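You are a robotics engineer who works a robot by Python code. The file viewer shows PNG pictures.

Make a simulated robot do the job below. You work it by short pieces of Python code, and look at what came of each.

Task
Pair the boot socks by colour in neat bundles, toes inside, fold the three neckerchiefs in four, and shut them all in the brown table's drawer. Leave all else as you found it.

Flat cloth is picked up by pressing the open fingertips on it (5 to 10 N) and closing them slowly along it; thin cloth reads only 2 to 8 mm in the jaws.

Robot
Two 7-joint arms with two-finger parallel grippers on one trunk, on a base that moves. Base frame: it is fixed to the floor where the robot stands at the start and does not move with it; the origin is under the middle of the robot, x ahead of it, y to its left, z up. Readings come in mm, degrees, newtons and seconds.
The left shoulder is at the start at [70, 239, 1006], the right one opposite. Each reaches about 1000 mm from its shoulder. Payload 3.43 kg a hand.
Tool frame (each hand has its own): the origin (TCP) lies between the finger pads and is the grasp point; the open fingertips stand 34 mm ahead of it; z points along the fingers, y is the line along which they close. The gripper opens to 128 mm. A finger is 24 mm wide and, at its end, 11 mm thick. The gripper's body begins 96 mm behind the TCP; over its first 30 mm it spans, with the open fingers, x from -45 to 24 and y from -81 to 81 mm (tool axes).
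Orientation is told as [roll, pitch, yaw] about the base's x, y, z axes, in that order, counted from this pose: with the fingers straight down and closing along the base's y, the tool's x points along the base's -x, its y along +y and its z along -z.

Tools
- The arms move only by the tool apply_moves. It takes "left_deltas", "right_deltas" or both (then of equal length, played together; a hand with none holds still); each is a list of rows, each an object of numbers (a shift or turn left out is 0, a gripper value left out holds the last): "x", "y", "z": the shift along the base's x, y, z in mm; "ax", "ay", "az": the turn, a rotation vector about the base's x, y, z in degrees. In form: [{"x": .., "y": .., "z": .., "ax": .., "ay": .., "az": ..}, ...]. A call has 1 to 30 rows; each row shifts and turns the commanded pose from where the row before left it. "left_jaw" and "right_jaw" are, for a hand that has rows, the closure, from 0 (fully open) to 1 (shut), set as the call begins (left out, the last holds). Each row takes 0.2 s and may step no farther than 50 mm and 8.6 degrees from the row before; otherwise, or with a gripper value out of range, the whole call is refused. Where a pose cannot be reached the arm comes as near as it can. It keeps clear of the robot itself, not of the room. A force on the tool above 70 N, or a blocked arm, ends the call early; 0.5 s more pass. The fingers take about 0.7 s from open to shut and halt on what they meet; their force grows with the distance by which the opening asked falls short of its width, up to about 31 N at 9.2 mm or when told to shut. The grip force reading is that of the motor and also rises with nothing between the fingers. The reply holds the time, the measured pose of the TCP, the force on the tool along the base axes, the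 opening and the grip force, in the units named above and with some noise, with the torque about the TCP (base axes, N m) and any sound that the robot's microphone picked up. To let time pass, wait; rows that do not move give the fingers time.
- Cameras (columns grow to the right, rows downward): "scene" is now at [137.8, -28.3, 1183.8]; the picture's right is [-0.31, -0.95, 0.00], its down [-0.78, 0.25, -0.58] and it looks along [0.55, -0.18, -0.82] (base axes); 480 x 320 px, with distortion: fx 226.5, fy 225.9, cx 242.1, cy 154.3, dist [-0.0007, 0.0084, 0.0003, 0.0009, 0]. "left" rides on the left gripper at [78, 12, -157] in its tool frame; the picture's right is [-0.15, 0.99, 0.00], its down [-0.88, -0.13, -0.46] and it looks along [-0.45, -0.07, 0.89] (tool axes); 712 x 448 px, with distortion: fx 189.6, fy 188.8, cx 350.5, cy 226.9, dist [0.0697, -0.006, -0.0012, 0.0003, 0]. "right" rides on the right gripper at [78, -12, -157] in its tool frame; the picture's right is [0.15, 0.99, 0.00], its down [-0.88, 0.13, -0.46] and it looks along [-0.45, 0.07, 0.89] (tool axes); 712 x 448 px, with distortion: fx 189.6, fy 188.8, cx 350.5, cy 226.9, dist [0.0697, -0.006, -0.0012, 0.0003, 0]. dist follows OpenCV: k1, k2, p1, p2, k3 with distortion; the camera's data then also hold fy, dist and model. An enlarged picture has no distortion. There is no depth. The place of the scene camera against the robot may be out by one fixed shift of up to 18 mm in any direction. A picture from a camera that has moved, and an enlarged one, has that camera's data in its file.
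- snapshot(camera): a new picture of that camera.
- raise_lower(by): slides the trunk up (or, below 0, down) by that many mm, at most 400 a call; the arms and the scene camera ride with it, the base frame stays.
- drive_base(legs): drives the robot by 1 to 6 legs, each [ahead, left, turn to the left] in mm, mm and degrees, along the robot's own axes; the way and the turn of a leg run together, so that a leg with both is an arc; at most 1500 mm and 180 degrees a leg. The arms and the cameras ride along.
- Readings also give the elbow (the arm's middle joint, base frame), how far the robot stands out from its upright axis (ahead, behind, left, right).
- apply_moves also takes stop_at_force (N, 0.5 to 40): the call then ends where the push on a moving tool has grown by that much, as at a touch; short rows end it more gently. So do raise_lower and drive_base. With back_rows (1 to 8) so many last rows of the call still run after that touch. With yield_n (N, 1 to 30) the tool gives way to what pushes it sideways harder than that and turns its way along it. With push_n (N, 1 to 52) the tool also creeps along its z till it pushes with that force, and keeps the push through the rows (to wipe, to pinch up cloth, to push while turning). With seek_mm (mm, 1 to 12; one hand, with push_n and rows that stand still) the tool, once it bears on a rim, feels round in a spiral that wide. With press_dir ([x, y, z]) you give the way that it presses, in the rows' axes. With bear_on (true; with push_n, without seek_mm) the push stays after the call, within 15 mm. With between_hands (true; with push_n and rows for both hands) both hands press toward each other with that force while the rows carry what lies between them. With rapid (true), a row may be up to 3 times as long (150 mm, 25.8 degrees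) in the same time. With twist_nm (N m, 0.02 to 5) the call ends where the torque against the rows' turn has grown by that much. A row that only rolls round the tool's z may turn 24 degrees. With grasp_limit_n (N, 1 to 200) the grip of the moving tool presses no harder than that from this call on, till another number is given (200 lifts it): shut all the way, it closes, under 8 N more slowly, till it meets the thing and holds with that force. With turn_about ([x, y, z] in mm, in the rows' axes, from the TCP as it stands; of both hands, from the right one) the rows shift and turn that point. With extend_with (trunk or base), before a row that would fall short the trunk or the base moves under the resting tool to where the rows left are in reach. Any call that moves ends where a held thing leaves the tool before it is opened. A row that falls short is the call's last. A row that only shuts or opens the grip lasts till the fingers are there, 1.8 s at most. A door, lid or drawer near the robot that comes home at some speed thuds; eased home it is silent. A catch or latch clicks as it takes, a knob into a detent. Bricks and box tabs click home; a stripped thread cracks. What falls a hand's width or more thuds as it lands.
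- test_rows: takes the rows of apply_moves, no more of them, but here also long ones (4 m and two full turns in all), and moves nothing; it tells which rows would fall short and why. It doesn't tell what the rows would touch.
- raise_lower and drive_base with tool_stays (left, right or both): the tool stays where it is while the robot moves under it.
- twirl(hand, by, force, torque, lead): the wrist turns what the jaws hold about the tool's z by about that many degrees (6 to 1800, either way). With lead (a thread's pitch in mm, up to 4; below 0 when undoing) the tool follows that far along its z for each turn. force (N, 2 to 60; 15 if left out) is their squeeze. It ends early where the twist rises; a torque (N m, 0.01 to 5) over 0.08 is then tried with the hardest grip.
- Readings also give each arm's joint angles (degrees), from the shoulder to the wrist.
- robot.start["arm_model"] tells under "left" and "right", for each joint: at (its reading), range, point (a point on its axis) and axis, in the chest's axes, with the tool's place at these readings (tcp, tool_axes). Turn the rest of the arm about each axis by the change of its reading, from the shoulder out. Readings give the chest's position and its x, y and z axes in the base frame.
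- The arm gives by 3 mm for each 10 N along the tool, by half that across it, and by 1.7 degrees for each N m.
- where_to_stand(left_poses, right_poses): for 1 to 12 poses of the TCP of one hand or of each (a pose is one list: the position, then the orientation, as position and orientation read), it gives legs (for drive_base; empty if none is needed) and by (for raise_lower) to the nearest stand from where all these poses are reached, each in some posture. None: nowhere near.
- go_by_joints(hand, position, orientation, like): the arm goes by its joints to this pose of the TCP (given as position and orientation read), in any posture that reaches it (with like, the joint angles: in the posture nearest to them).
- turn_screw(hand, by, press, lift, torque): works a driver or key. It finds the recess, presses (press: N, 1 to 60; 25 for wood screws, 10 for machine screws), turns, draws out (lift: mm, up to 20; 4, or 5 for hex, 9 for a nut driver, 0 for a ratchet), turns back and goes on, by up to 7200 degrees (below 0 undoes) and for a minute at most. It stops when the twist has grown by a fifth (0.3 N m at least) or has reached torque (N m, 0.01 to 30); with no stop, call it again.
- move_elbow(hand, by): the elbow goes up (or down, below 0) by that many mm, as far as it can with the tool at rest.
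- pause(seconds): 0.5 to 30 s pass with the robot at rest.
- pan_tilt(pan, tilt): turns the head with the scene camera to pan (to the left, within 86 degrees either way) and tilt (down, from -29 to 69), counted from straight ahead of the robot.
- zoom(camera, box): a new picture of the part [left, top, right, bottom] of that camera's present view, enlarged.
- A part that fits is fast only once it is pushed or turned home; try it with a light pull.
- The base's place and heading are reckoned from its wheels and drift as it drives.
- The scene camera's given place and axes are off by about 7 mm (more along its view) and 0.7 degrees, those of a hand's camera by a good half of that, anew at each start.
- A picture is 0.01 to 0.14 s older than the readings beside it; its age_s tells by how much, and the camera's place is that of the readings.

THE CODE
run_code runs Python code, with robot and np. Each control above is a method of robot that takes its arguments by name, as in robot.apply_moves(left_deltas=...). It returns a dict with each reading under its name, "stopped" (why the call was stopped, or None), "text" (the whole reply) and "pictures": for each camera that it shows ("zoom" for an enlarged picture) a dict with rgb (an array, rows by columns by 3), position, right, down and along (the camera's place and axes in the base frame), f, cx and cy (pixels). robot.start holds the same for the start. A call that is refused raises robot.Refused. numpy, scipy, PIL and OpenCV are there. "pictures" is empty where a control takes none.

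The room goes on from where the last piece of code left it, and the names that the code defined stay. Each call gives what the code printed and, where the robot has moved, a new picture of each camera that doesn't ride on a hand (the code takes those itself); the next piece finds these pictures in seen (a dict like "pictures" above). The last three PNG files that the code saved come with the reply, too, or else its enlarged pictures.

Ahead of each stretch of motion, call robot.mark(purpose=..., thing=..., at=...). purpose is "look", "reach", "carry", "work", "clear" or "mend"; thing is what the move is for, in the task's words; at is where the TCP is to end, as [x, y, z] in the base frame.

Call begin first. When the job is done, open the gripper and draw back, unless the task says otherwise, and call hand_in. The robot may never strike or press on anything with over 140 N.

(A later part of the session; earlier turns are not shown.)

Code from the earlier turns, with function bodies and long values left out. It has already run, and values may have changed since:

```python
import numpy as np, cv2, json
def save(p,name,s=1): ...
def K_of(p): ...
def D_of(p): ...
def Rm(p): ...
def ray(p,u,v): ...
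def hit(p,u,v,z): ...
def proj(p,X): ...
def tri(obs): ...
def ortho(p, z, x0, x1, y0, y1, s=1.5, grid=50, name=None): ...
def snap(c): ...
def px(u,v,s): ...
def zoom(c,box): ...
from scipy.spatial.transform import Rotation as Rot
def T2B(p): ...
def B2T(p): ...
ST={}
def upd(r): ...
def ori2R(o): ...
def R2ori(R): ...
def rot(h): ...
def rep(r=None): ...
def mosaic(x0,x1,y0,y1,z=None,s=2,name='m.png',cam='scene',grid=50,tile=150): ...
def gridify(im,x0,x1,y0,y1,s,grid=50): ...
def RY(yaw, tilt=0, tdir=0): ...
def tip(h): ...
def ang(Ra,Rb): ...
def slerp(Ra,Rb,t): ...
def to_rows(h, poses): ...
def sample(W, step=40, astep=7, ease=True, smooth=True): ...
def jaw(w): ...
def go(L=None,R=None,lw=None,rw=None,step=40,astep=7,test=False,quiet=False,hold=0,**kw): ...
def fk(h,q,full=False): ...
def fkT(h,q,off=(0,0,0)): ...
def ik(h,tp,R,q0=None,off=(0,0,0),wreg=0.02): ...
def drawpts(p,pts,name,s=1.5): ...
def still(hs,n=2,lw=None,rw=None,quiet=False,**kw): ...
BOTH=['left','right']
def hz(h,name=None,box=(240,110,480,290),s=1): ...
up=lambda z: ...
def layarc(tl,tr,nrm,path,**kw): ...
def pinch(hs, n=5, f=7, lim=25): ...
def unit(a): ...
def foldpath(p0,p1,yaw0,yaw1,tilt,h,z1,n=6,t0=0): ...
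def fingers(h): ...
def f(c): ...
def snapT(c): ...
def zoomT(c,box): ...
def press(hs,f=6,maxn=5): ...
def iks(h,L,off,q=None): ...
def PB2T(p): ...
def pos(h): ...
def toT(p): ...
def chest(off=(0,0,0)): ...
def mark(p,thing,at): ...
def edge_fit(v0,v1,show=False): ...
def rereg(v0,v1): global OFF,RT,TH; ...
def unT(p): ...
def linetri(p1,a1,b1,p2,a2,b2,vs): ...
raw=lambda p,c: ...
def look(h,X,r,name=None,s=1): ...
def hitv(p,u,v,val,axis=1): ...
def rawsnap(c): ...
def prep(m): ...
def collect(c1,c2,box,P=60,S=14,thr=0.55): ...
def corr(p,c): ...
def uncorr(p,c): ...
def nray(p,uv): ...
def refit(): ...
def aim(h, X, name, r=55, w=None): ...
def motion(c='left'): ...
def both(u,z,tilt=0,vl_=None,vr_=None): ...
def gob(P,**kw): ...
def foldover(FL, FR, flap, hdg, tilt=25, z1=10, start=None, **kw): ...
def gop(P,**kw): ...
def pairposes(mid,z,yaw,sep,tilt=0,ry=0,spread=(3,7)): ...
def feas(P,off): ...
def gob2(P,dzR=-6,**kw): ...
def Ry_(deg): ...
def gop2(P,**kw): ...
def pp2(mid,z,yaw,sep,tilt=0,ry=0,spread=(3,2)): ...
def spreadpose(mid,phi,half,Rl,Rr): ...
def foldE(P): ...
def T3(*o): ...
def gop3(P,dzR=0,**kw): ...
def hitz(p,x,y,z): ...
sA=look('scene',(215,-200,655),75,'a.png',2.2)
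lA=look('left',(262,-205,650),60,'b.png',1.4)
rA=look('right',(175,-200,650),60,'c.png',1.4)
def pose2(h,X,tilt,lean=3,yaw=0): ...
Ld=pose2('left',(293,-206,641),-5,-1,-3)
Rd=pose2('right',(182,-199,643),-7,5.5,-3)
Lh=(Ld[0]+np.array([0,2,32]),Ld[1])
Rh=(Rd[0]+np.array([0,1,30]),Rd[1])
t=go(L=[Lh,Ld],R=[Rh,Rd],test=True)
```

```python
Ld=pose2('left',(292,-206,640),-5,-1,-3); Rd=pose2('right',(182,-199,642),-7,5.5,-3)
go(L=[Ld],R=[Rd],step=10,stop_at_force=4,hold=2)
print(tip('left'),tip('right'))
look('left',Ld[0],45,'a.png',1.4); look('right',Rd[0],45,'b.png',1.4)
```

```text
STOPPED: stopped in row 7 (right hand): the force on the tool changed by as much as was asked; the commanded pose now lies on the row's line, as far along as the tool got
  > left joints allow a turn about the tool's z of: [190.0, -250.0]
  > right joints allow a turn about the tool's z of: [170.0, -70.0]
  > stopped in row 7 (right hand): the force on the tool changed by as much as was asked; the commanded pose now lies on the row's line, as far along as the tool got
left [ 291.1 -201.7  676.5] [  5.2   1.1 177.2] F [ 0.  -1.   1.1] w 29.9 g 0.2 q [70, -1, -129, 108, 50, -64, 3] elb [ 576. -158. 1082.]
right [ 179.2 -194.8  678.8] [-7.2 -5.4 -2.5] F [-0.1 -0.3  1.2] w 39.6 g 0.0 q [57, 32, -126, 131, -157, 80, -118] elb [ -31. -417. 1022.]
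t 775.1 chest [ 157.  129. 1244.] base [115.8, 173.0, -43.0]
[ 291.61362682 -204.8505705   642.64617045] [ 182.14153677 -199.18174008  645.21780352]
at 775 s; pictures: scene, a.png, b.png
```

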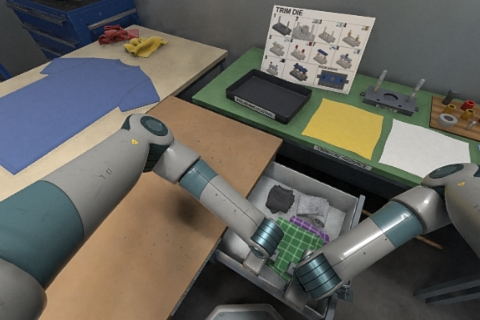

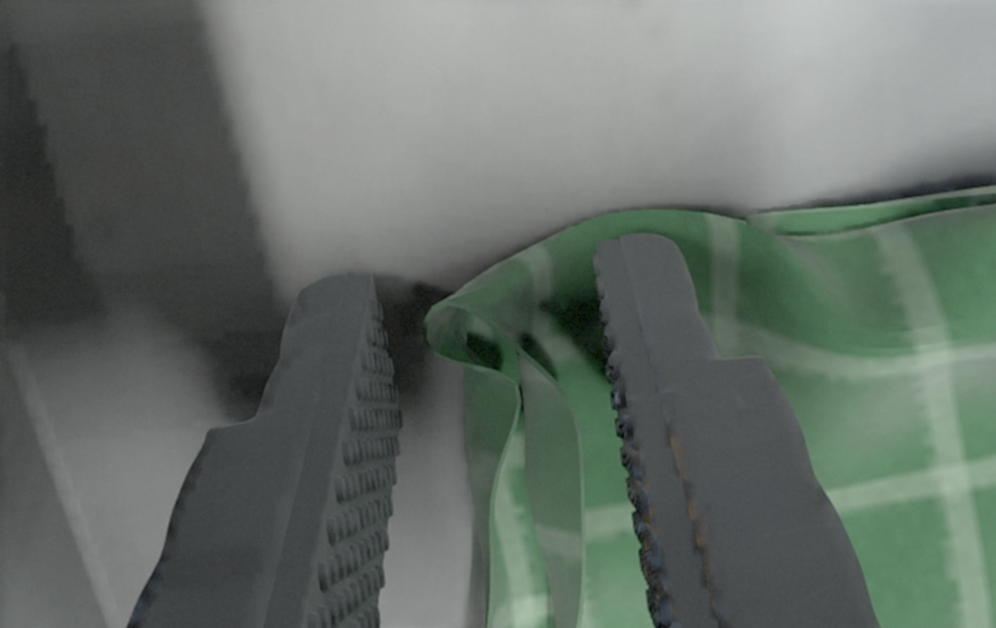

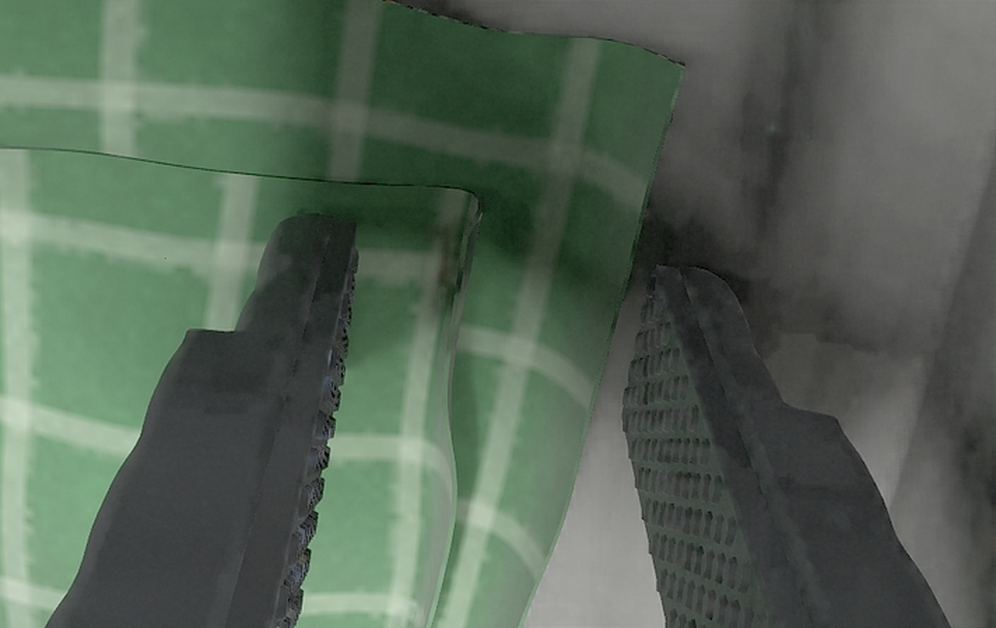

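```python
Ld=(tip('left')+np.array([0,-2,-2.5]),rot('left')); Rd=(tip('right')+np.array([0,-9,-1.0]),rot('right'))
go(L=[Ld],R=[Rd],lw=20,rw=21,step=4,quiet=True)
print(tip('left'),tip('right'),B2T(ST['left_force']),B2T(ST['right_force']))
look('left',Ld[0],45,'a.png',1.4); look('right',Rd[0],45,'b.png',1.4)
```

```text
[ 291.13170544 -206.7027647   642.1450875 ] [ 181.93877265 -207.90061881  644.31045026] [0.68645654 0.2208561  5.1       ] [-1.16972229  1.37176885  1.3       ]
at 776 s; pictures: scene, a.png, b.png
```

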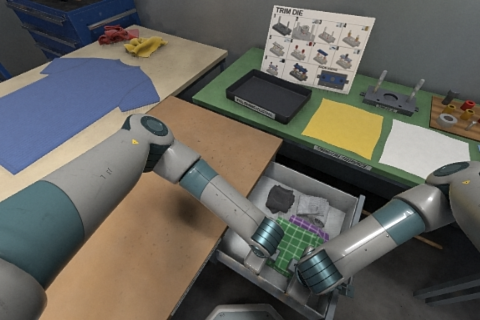

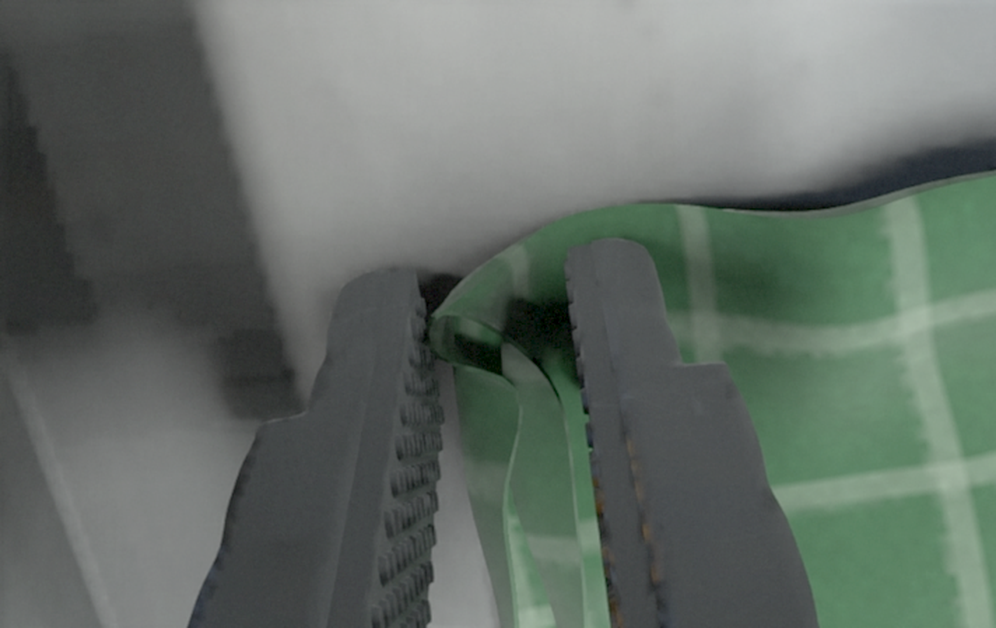

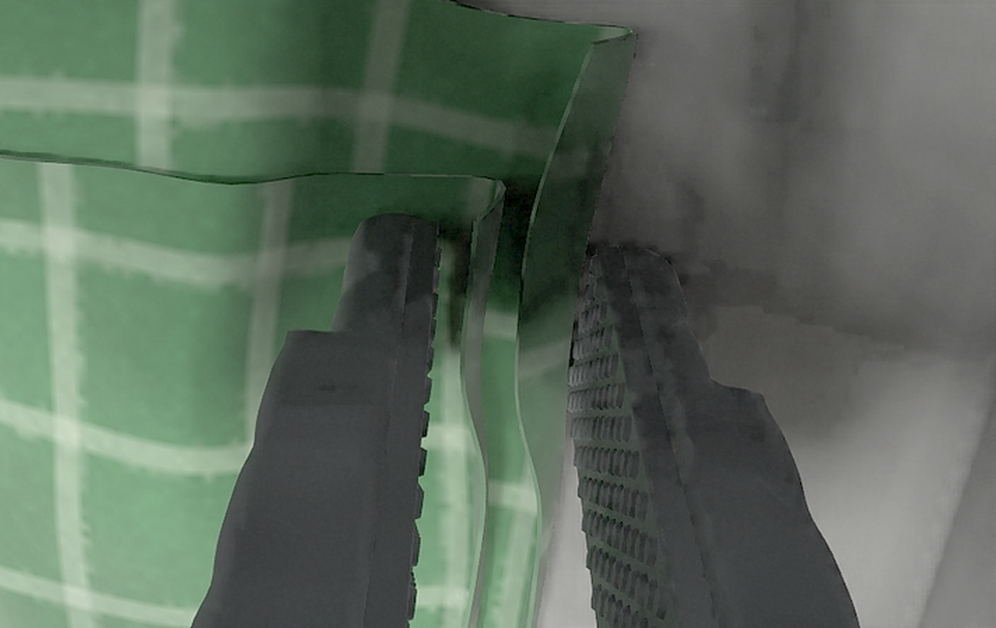

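```python
Ld=(tip('left')+np.array([0,-2,1.2]),rot('left')); Rd=(tip('right')+np.array([0,-4,0.3]),rot('right'))
go(L=[Ld],R=[Rd],lw=0,rw=0,step=2,hold=3,grasp_limit_n=31)
print(tip('left'),tip('right'))
look('left',Ld[0],45,'a.png',1.4); look('right',Rd[0],45,'b.png',1.4)
```

```text
> left joints allow a turn about the tool's z of: [190.0, -250.0]
  > right joints allow a turn about the tool's z of: [160.0, -70.0]
left [ 291.  -206.2  676.6] [  5.2   0.9 177.1] F [-0.  -0.4  2.9] w 2.9 g 4.8 q [70, -1, -128, 107, 50, -64, 2] elb [ 575. -159. 1083.]
right [ 179.3 -207.8  678.3] [-7.  -5.4 -2.5] F [-0.4  1.5  0.2] w 2.5 g 4.3 q [58, 33, -126, 130, -156, 78, -119] elb [ -38. -422. 1032.]
t 782.7 chest [ 157.  129. 1245.] base [115.8, 173.0, -43.0]
[ 291.37351935 -209.28248859  642.74410768] [ 182.29207413 -212.0994422   644.70319931]
at 783 s; pictures: scene, a.png, b.png
```

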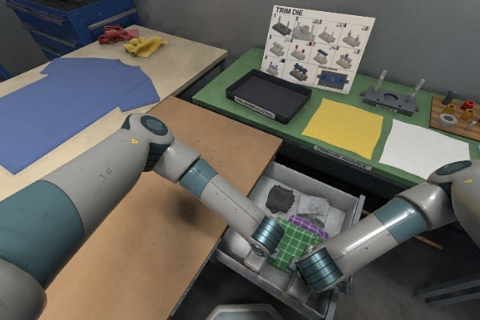

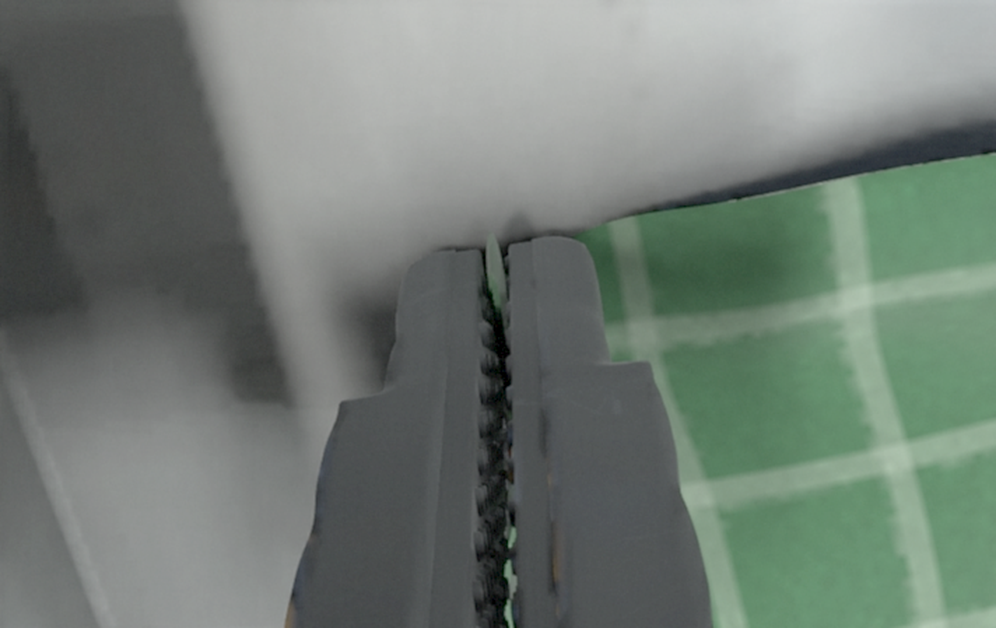

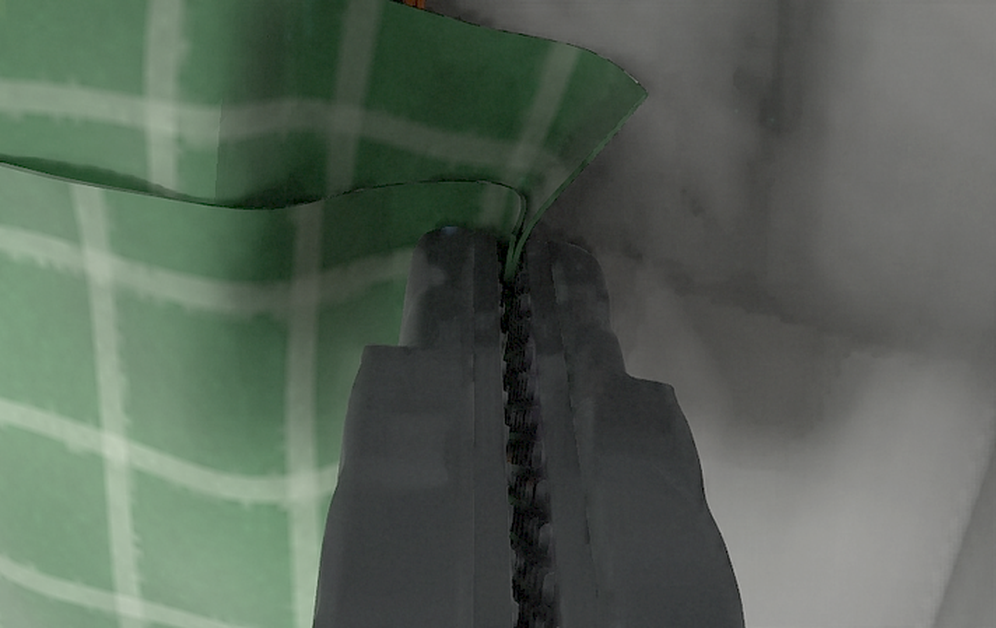

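```python
still(BOTH,2,quiet=True)
def both2(v,z,tilt,du=0,dvR=-2,dzR=1):
    return pose2('left',(291.5+du,v,z),tilt,-1,-3),pose2('right',(182+du,v+dvR,z+dzR),tilt-1,5.5,-3)
def go2(P,**kw):
    E=[both2(*p) for p in P]; return go(L=[e[0] for e in E],R=[e[1] for e in E],**kw)
P=[(-214,668,-7),(-232,715,-8),(-268,768,-6)]
P2=[(-325,803,-2),(-372,808,2),(-402,797,5)]
t=go2(P+P2,test=True)
if 'every row' in str(t):
    mark('mend','upper half of the green neckerchief',(237,-402,831))
    go2(P,step=14,astep=4)
    sA=look('scene',(215,-280,690),140,'a.png',2.2)
    lA=look('left',(250,-280,700),110,'b.png',1.4)
    rA=look('right',(190,-280,700),110,'c.png',1.4)
```

```text
9 rows: every row is in reach
  > left joints allow a turn about the tool's z of: [180.0, -210.0]
  > right joints allow a turn about the tool's z of: [160.0, -70.0]
left [ 291.5 -264.3  801.2] [  6.    1.4 177.1] F [-0.7 -0.6  0.2] w 2.5 g 3.9 q [84, -1, -119, 112, 65, -67, -3] elb [ 585. -185. 1181.]
right [ 178.7 -265.8  802.5] [-7.3 -5.7 -2.5] F [-0.5  0.5 -0.1] w 2.5 g 4.1 q [74, 41, -121, 143, -140, 80, -124] elb [ -71. -461. 1134.]
t 786.2 chest [ 157.  129. 1244.] base [115.8, 173.0, -43.0]
at 786 s; pictures: scene, a.png, b.png, c.png
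```

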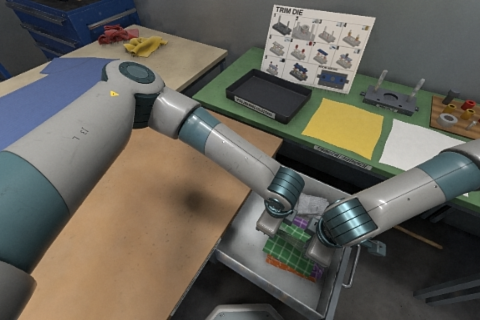

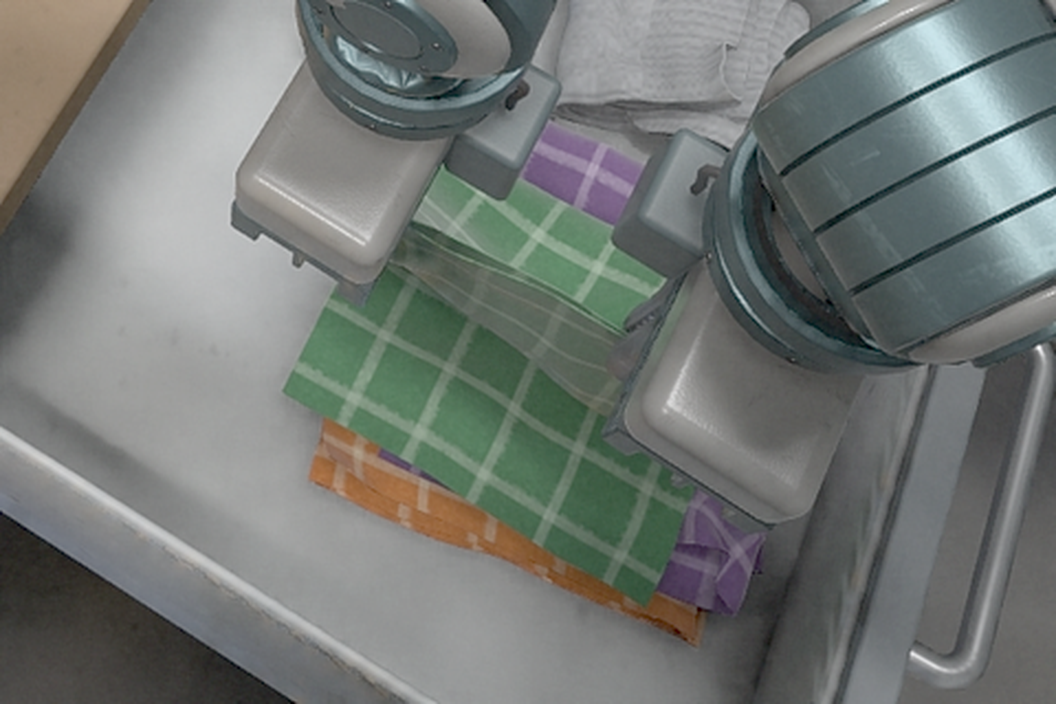

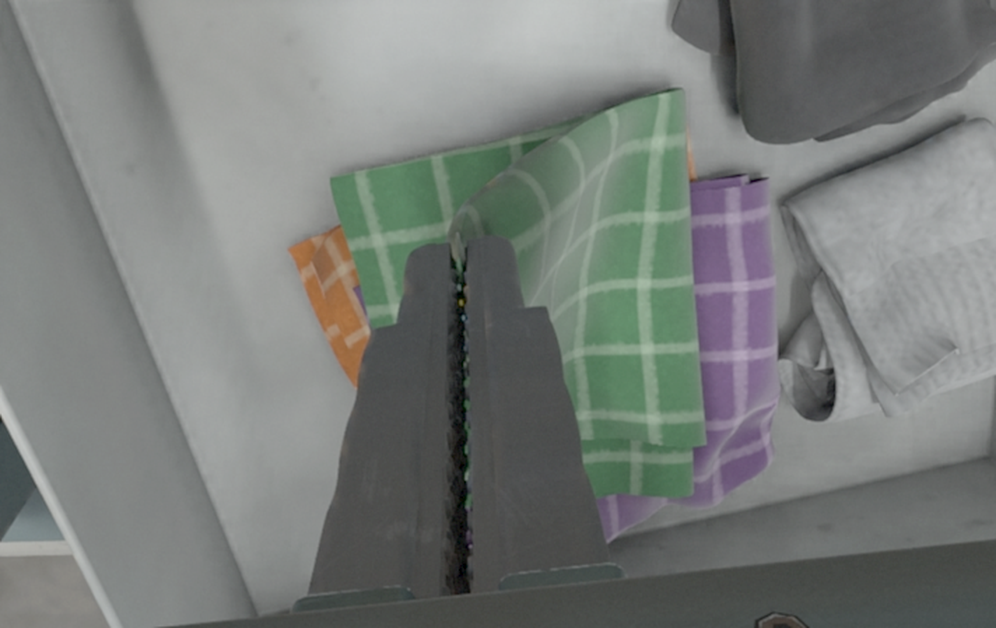

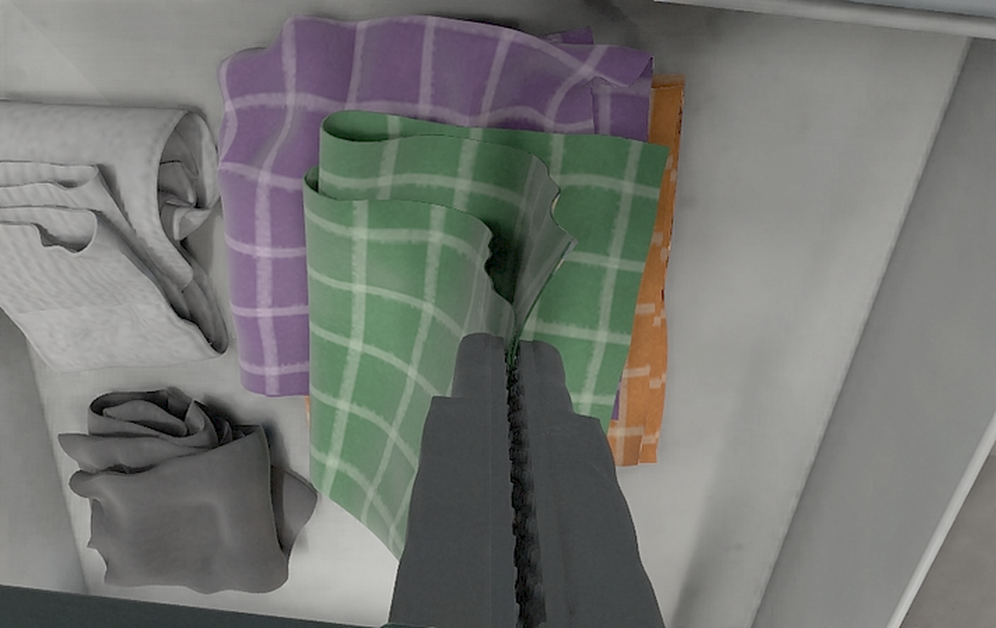

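```python
go2(P2,step=14,astep=4,lw=0,rw=0,grasp_limit_n=200)
sA=look('scene',(215,-300,690),140,'a.png',2.2)
lA=look('left',(250,-330,700),120,'b.png',1.4)
rA=look('right',(190,-330,700),120,'c.png',1.4)
```

```text
  > left joints allow a turn about the tool's z of: [130.0, -210.0]
  > right joints allow a turn about the tool's z of: [160.0, -10.0]
left [ 290.5 -404.8  830.5] [ -5.1   0.8 176.8] F [0.2 0.2 0.9] w 2.5 g 4.4 q [84, -10, -111, 76, 93, -73, -39] elb [ 522. -211. 1189.]
right [ 178.5 -406.2  832. ] [ 4.2 -5.4 -3.3] F [-1.   0.9  0.8] w 2.5 g 3.9 q [88, 53, -119, 122, -106, 59, -164] elb [-148. -457. 1219.]
t 789.2 chest [ 156.  128. 1243.] base [115.8, 173.0, -43.0]
at 790 s; pictures: scene, a.png, b.png, c.png
```

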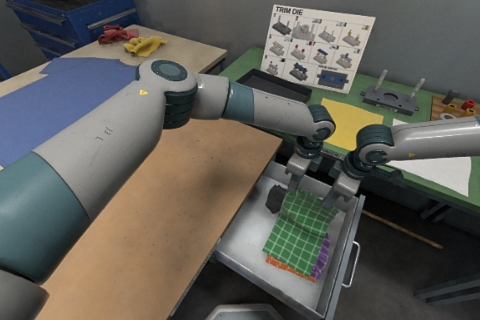

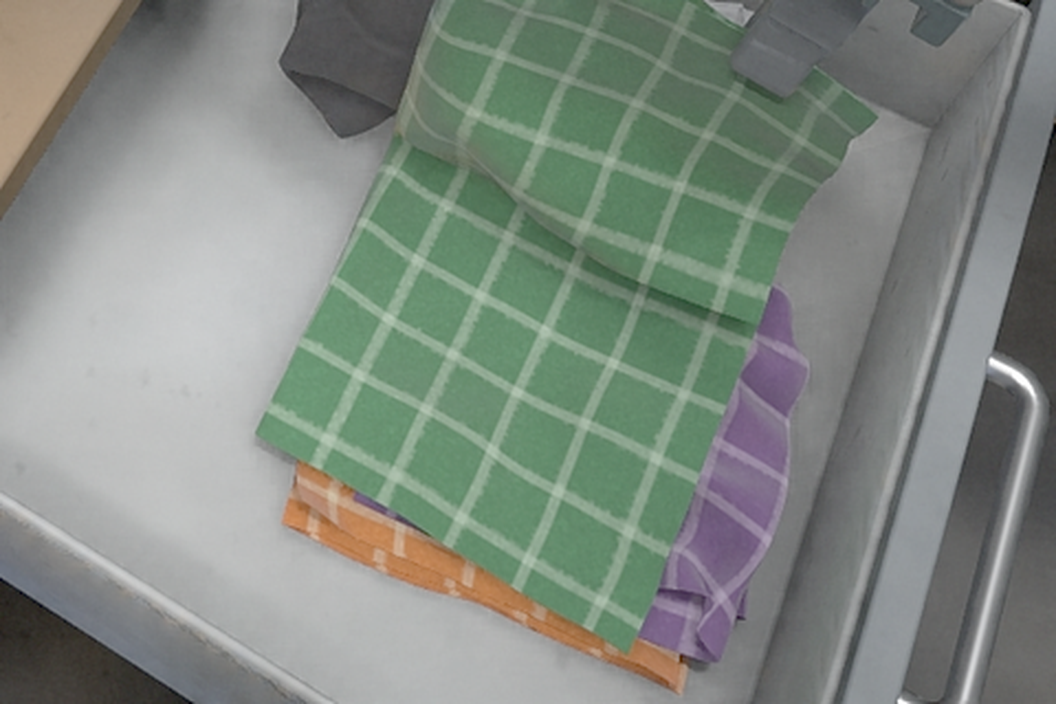

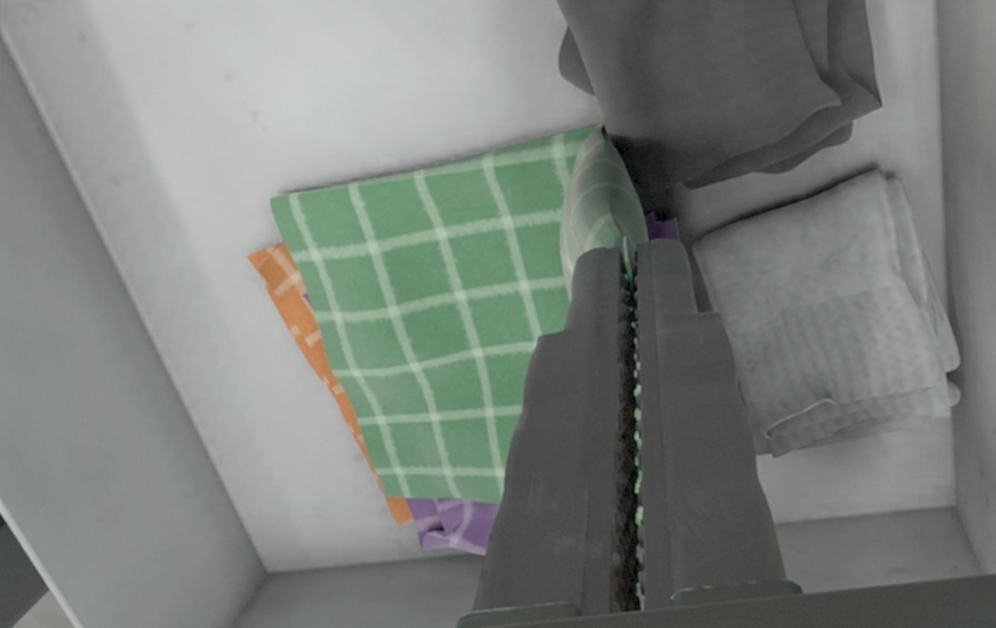

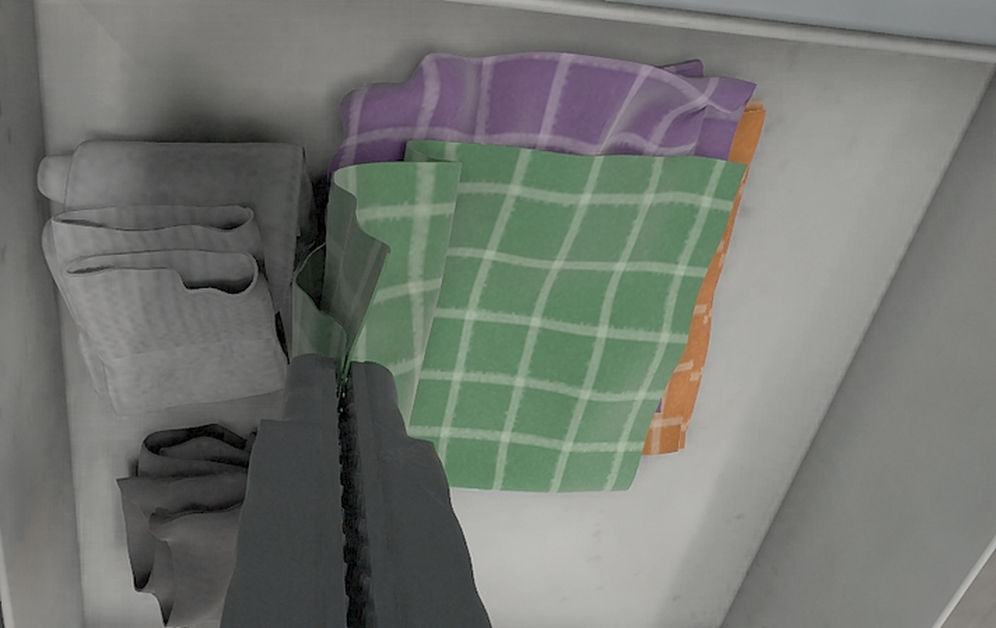

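```python
P=[(-404,815,6),(-405,833,7)]
t=go2(P,test=True)
if 'every row' in str(t):
    go2(P,step=10,astep=4)
    sA=look('scene',(215,-320,710),140,'a.png',2.2)
    lA=look('left',(250,-340,720),120,'b.png',1.4)
    rA=look('right',(190,-340,720),120,'c.png',1.4)
```

```text
1 rows: every row is in reach
  > left joints allow a turn about the tool's z of: [130.0, -170.0]
  > right joints allow a turn about the tool's z of: [160.0, 0.0]
left [ 290.9 -409.2  866.9] [ -6.9   1.2 176.7] F [ 0.1 -0.1  0. ] w 2.5 g 4.2 q [86, -10, -108, 75, 96, -77, -40] elb [ 521. -213. 1208.]
right [ 178.4 -410.6  867.3] [ 5.7 -5.2 -3.5] F [-0.9  0.1  0.2] w 2.5 g 3.4 q [92, 55, -117, 123, -99, 62, -167] elb [-158. -454. 1237.]
t 791.1 chest [ 156.  128. 1243.] base [115.8, 173.0, -43.0]
at 791 s; pictures: scene, a.png, b.png, c.png
```

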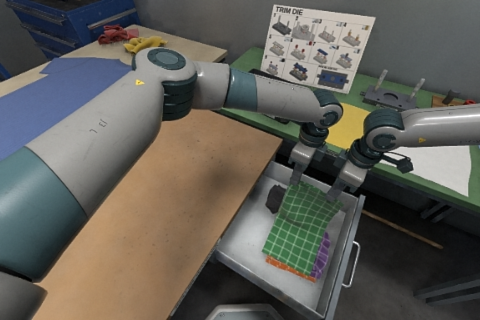

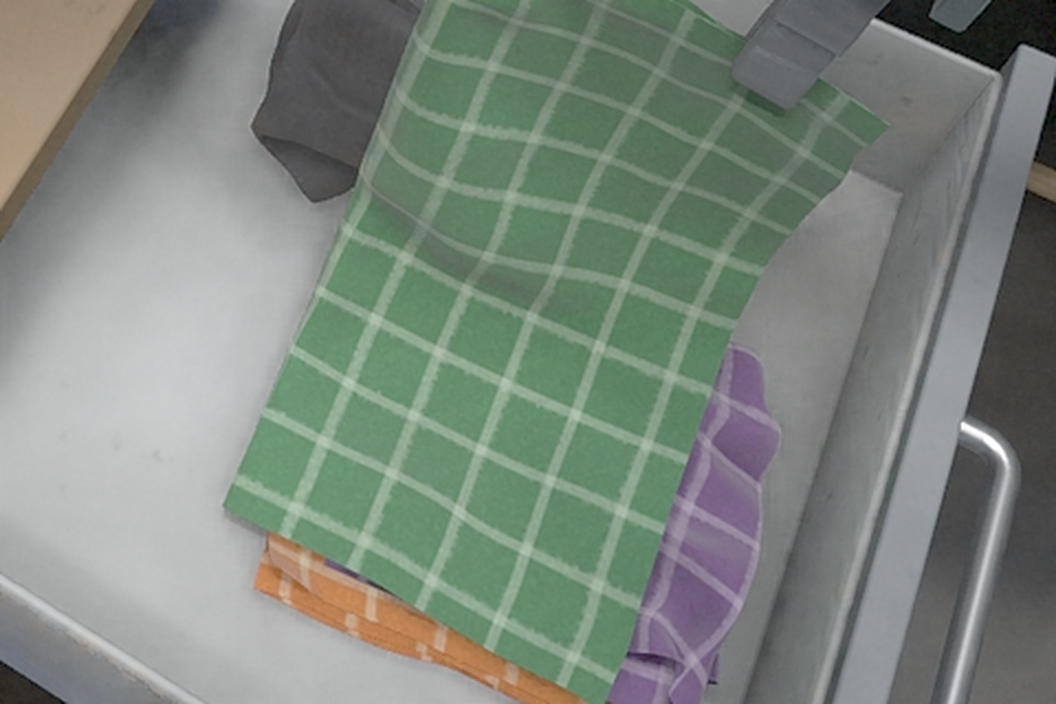

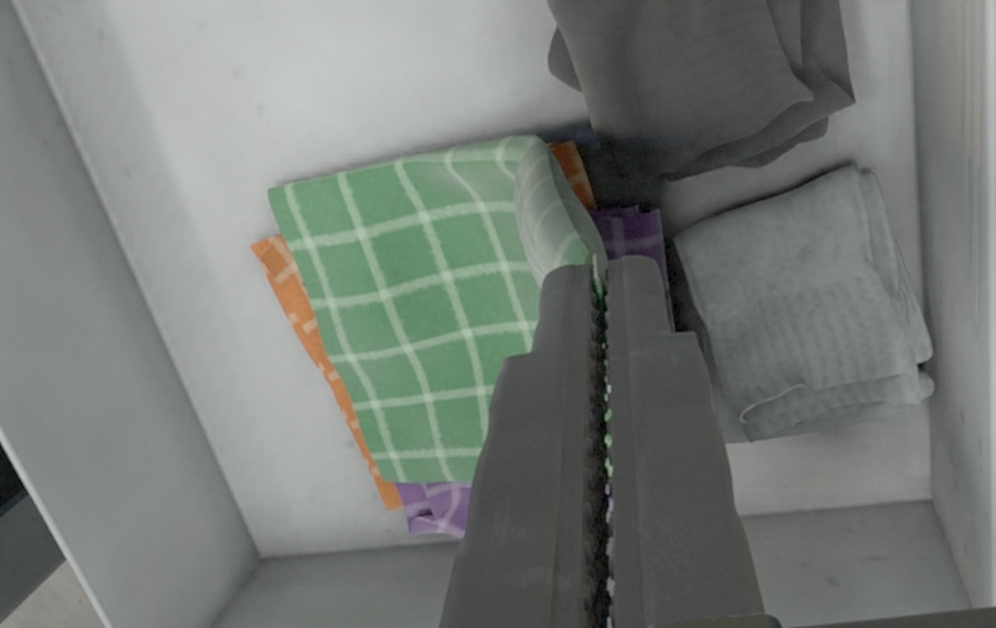

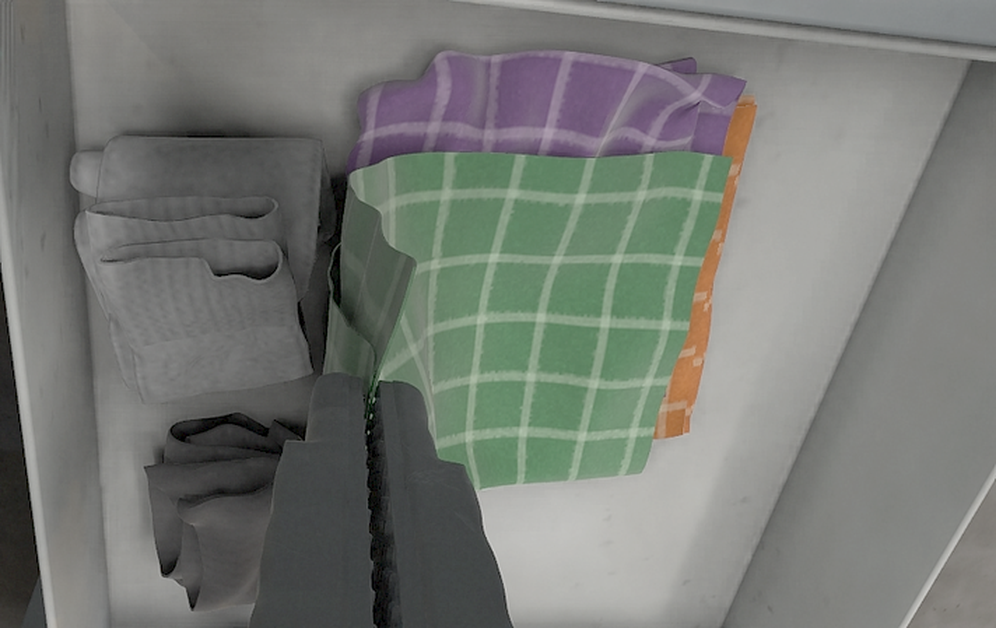

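```python
P=[(-418,803,5),(-384,803,0),(-340,793,-5),(-303,768,-9),(-278,730,-12),(-263,686,-14)]
t=go2(P,test=True)
if 'every row' in str(t):
    mark('mend','upper half of the green neckerchief',(237,-255,710))
    go2(P,step=13,astep=4)
    sA=look('scene',(215,-300,670),140,'a.png',2.2)
    lA=look('left',(250,-300,670),100,'b.png',1.4)
    rA=look('right',(190,-300,670),100,'c.png',1.4)
```

```text
8 rows: every row is in reach
  > left joints allow a turn about the tool's z of: [150.0, -170.0]
  > right joints allow a turn about the tool's z of: [160.0, -70.0]
left [ 290.8 -255.   719. ] [ 13.8   0.8 177.4] F [-0.5 -0.6  0.7] w 2.5 g 4.9 q [74, 0, -126, 110, 45, -65, 5] elb [ 581. -168. 1112.]
right [ 179.2 -256.2  719.8] [-14.8  -5.6  -1.6] F [-0.3 -0.3  1.4] w 2.5 g 3.7 q [63, 35, -126, 134, -156, 85, -120] elb [ -42. -438. 1062.]
t 795.8 chest [ 157.  129. 1244.] base [115.8, 173.0, -43.0]
at 796 s; pictures: scene, a.png, b.png, c.png
```

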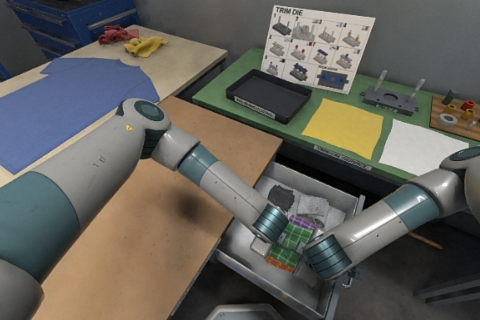

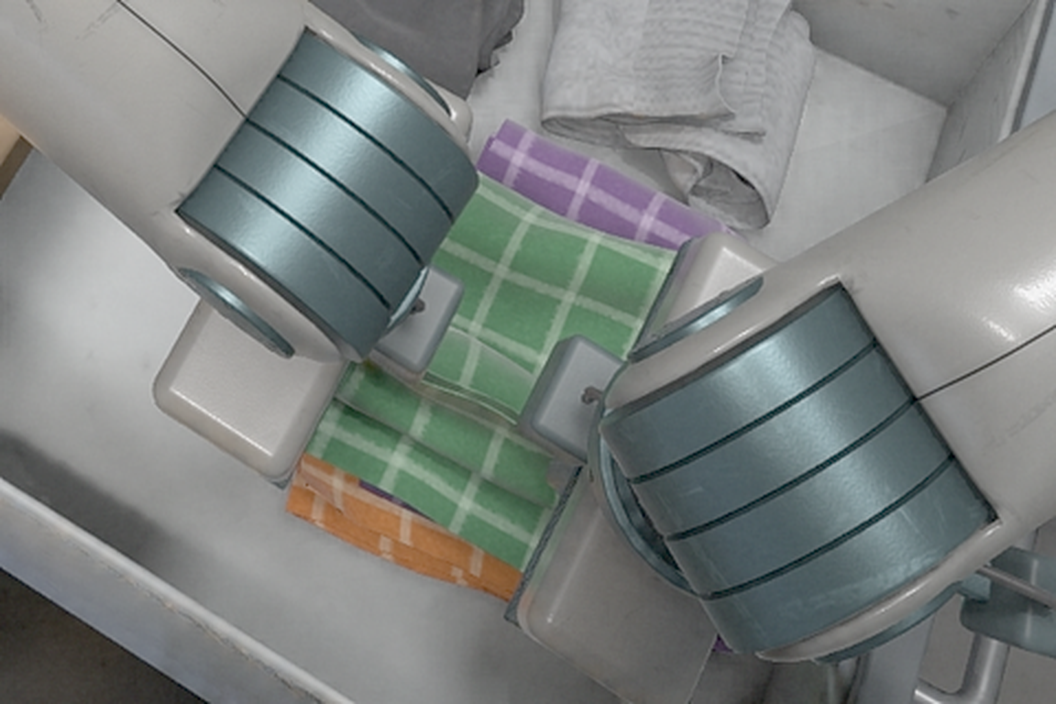

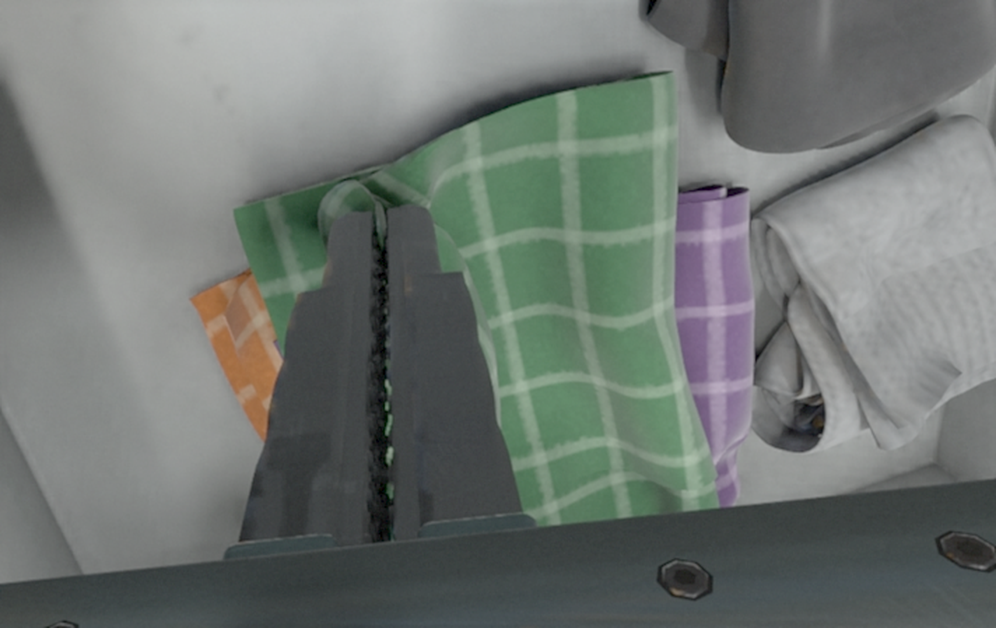

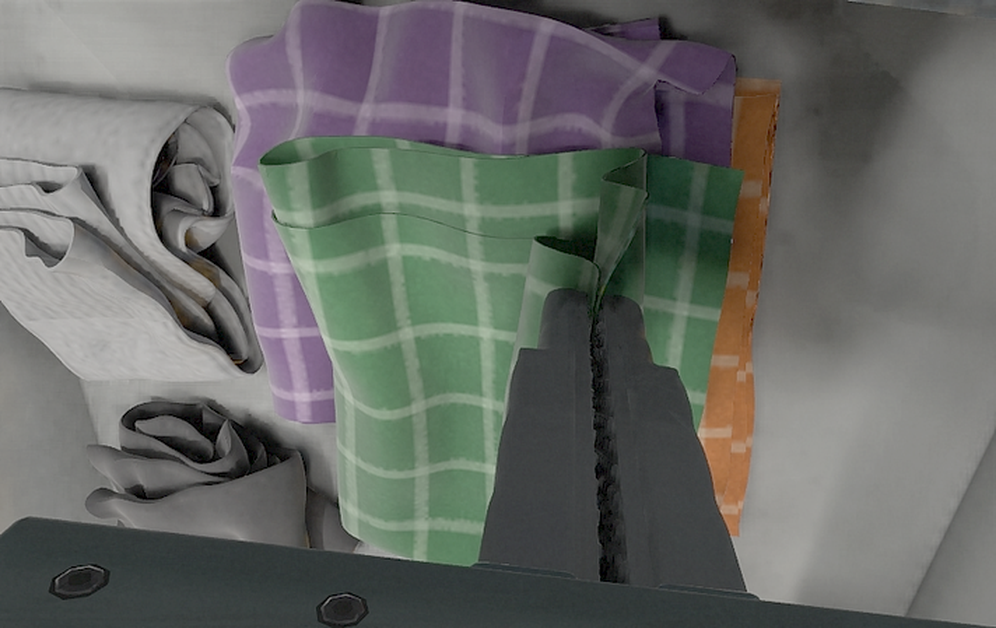

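```python
P=[(-262,745,-11),(-292,803,-7),(-345,830,-2),(-398,828,3),(-432,803,4),(-445,775,2)]
t=go2(P,test=True)
if 'every row' in str(t):
    mark('mend','upper half of the green neckerchief',(237,-445,809))
    go2(P,step=16,astep=4)
    sA=look('scene',(215,-330,700),140,'a.png',2.2)
    lA=look('left',(250,-360,700),120,'b.png',1.4)
    rA=look('right',(190,-360,700),120,'c.png',1.4)
```

```text
9 rows: every row is in reach
  > left joints allow a turn about the tool's z of: [120.0, -220.0]
  > right joints allow a turn about the tool's z of: [160.0, -10.0]
left [ 290.6 -446.2  808.9] [ -2.1   0.9 176.8] F [-0.3 -0.5  0.4] w 2.5 g 4.6 q [81, -13, -112, 66, 91, -70, -44] elb [ 497. -214. 1171.]
right [ 178.1 -447.2  809.8] [ 0.9 -5.5 -3. ] F [-0.6  0.6  0.9] w 2.5 g 3.7 q [85, 53, -118, 116, -108, 58, -168] elb [-147. -456. 1206.]
t 800.5 chest [ 156.  127. 1244.] base [115.8, 173.0, -43.0]
at 801 s; pictures: scene, a.png, b.png, c.png
```

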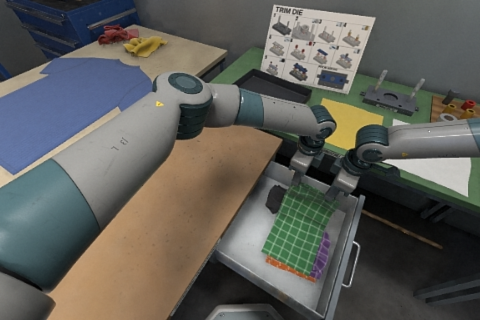

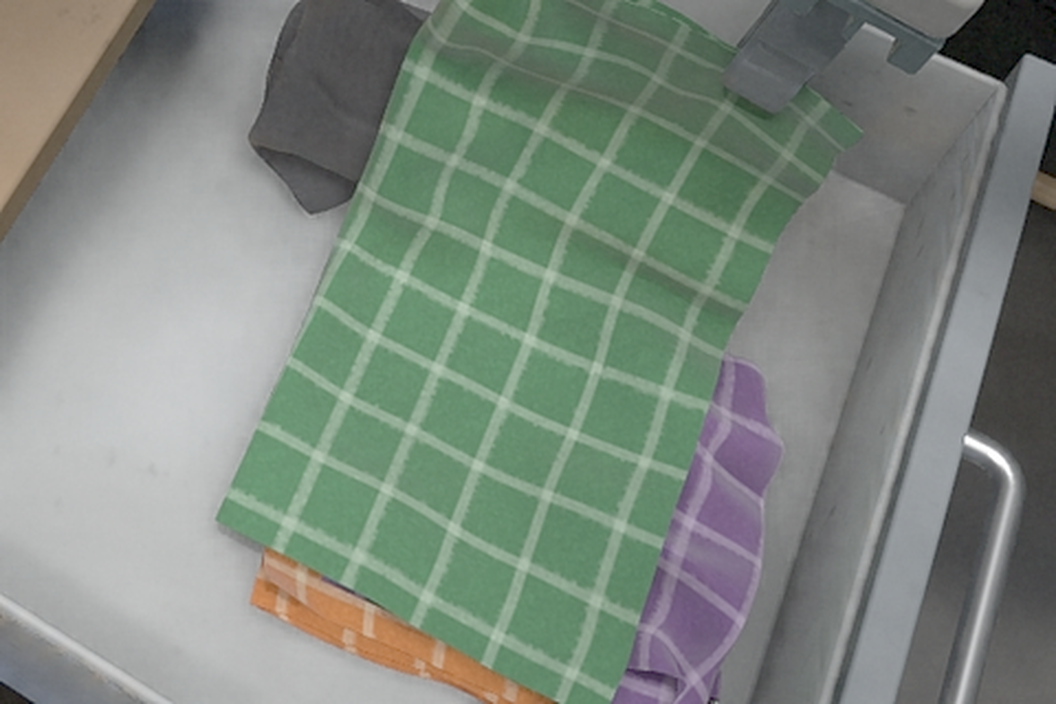

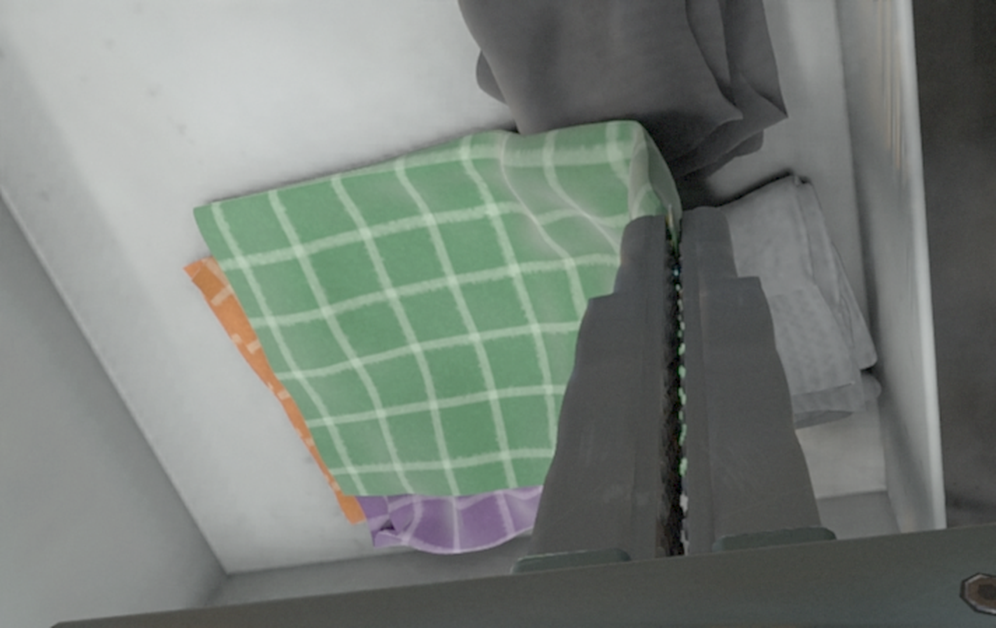

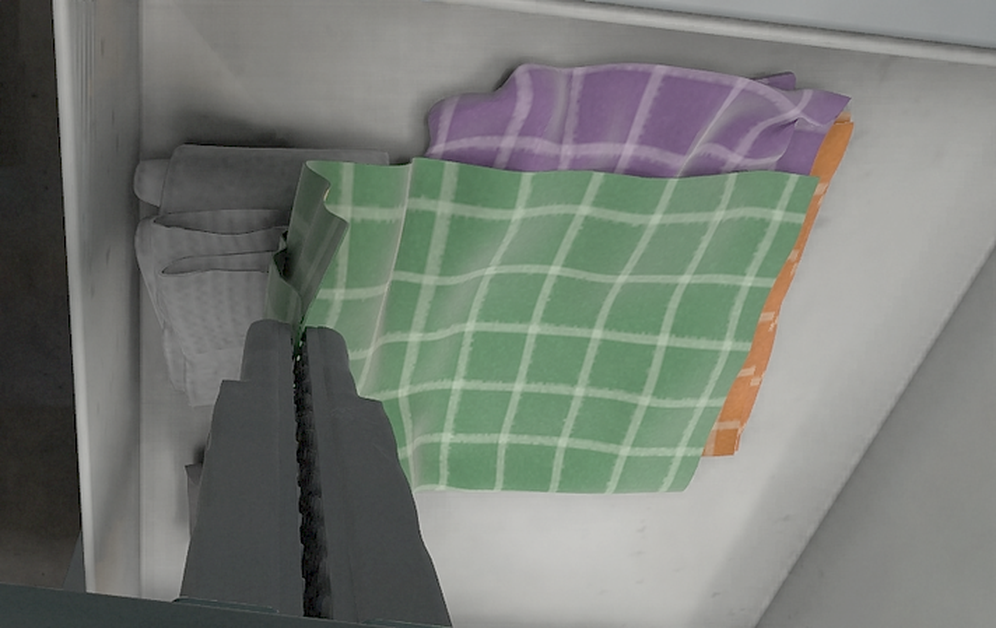

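```python
P=[(-418,786,0),(-386,788,-3),(-352,772,-6),(-318,748,-9)]
t=go2(P,test=True)
if 'every row' in str(t):
    mark('mend','upper half of the green neckerchief',(237,-248,712))
    go2(P,step=13,astep=4)
    lA=look('left',(250,-330,690),110,'b.png',1.4)
    rA=look('right',(190,-330,690),110,'c.png',1.4)
```

```text
5 rows: every row is in reach
  > left joints allow a turn about the tool's z of: [150.0, -170.0]
  > right joints allow a turn about the tool's z of: [160.0, -60.0]
left [ 291.5 -312.1  781.5] [  9.1   1.  177.3] F [-0.1 -1.1  0.6] w 2.5 g 4.4 q [83, -3, -120, 104, 64, -63, -7] elb [ 574. -189. 1175.]
right [ 180.2 -314.1  782.7] [-10.   -5.5  -2.3] F [-1.1  0.2  1. ] w 2.5 g 3.8 q [74, 44, -120, 137, -141, 76, -131] elb [ -92. -459. 1138.]
t 803.7 chest [ 157.  128. 1242.] base [115.8, 173.0, -43.0]
at 804 s; pictures: scene, b.png, c.png
```

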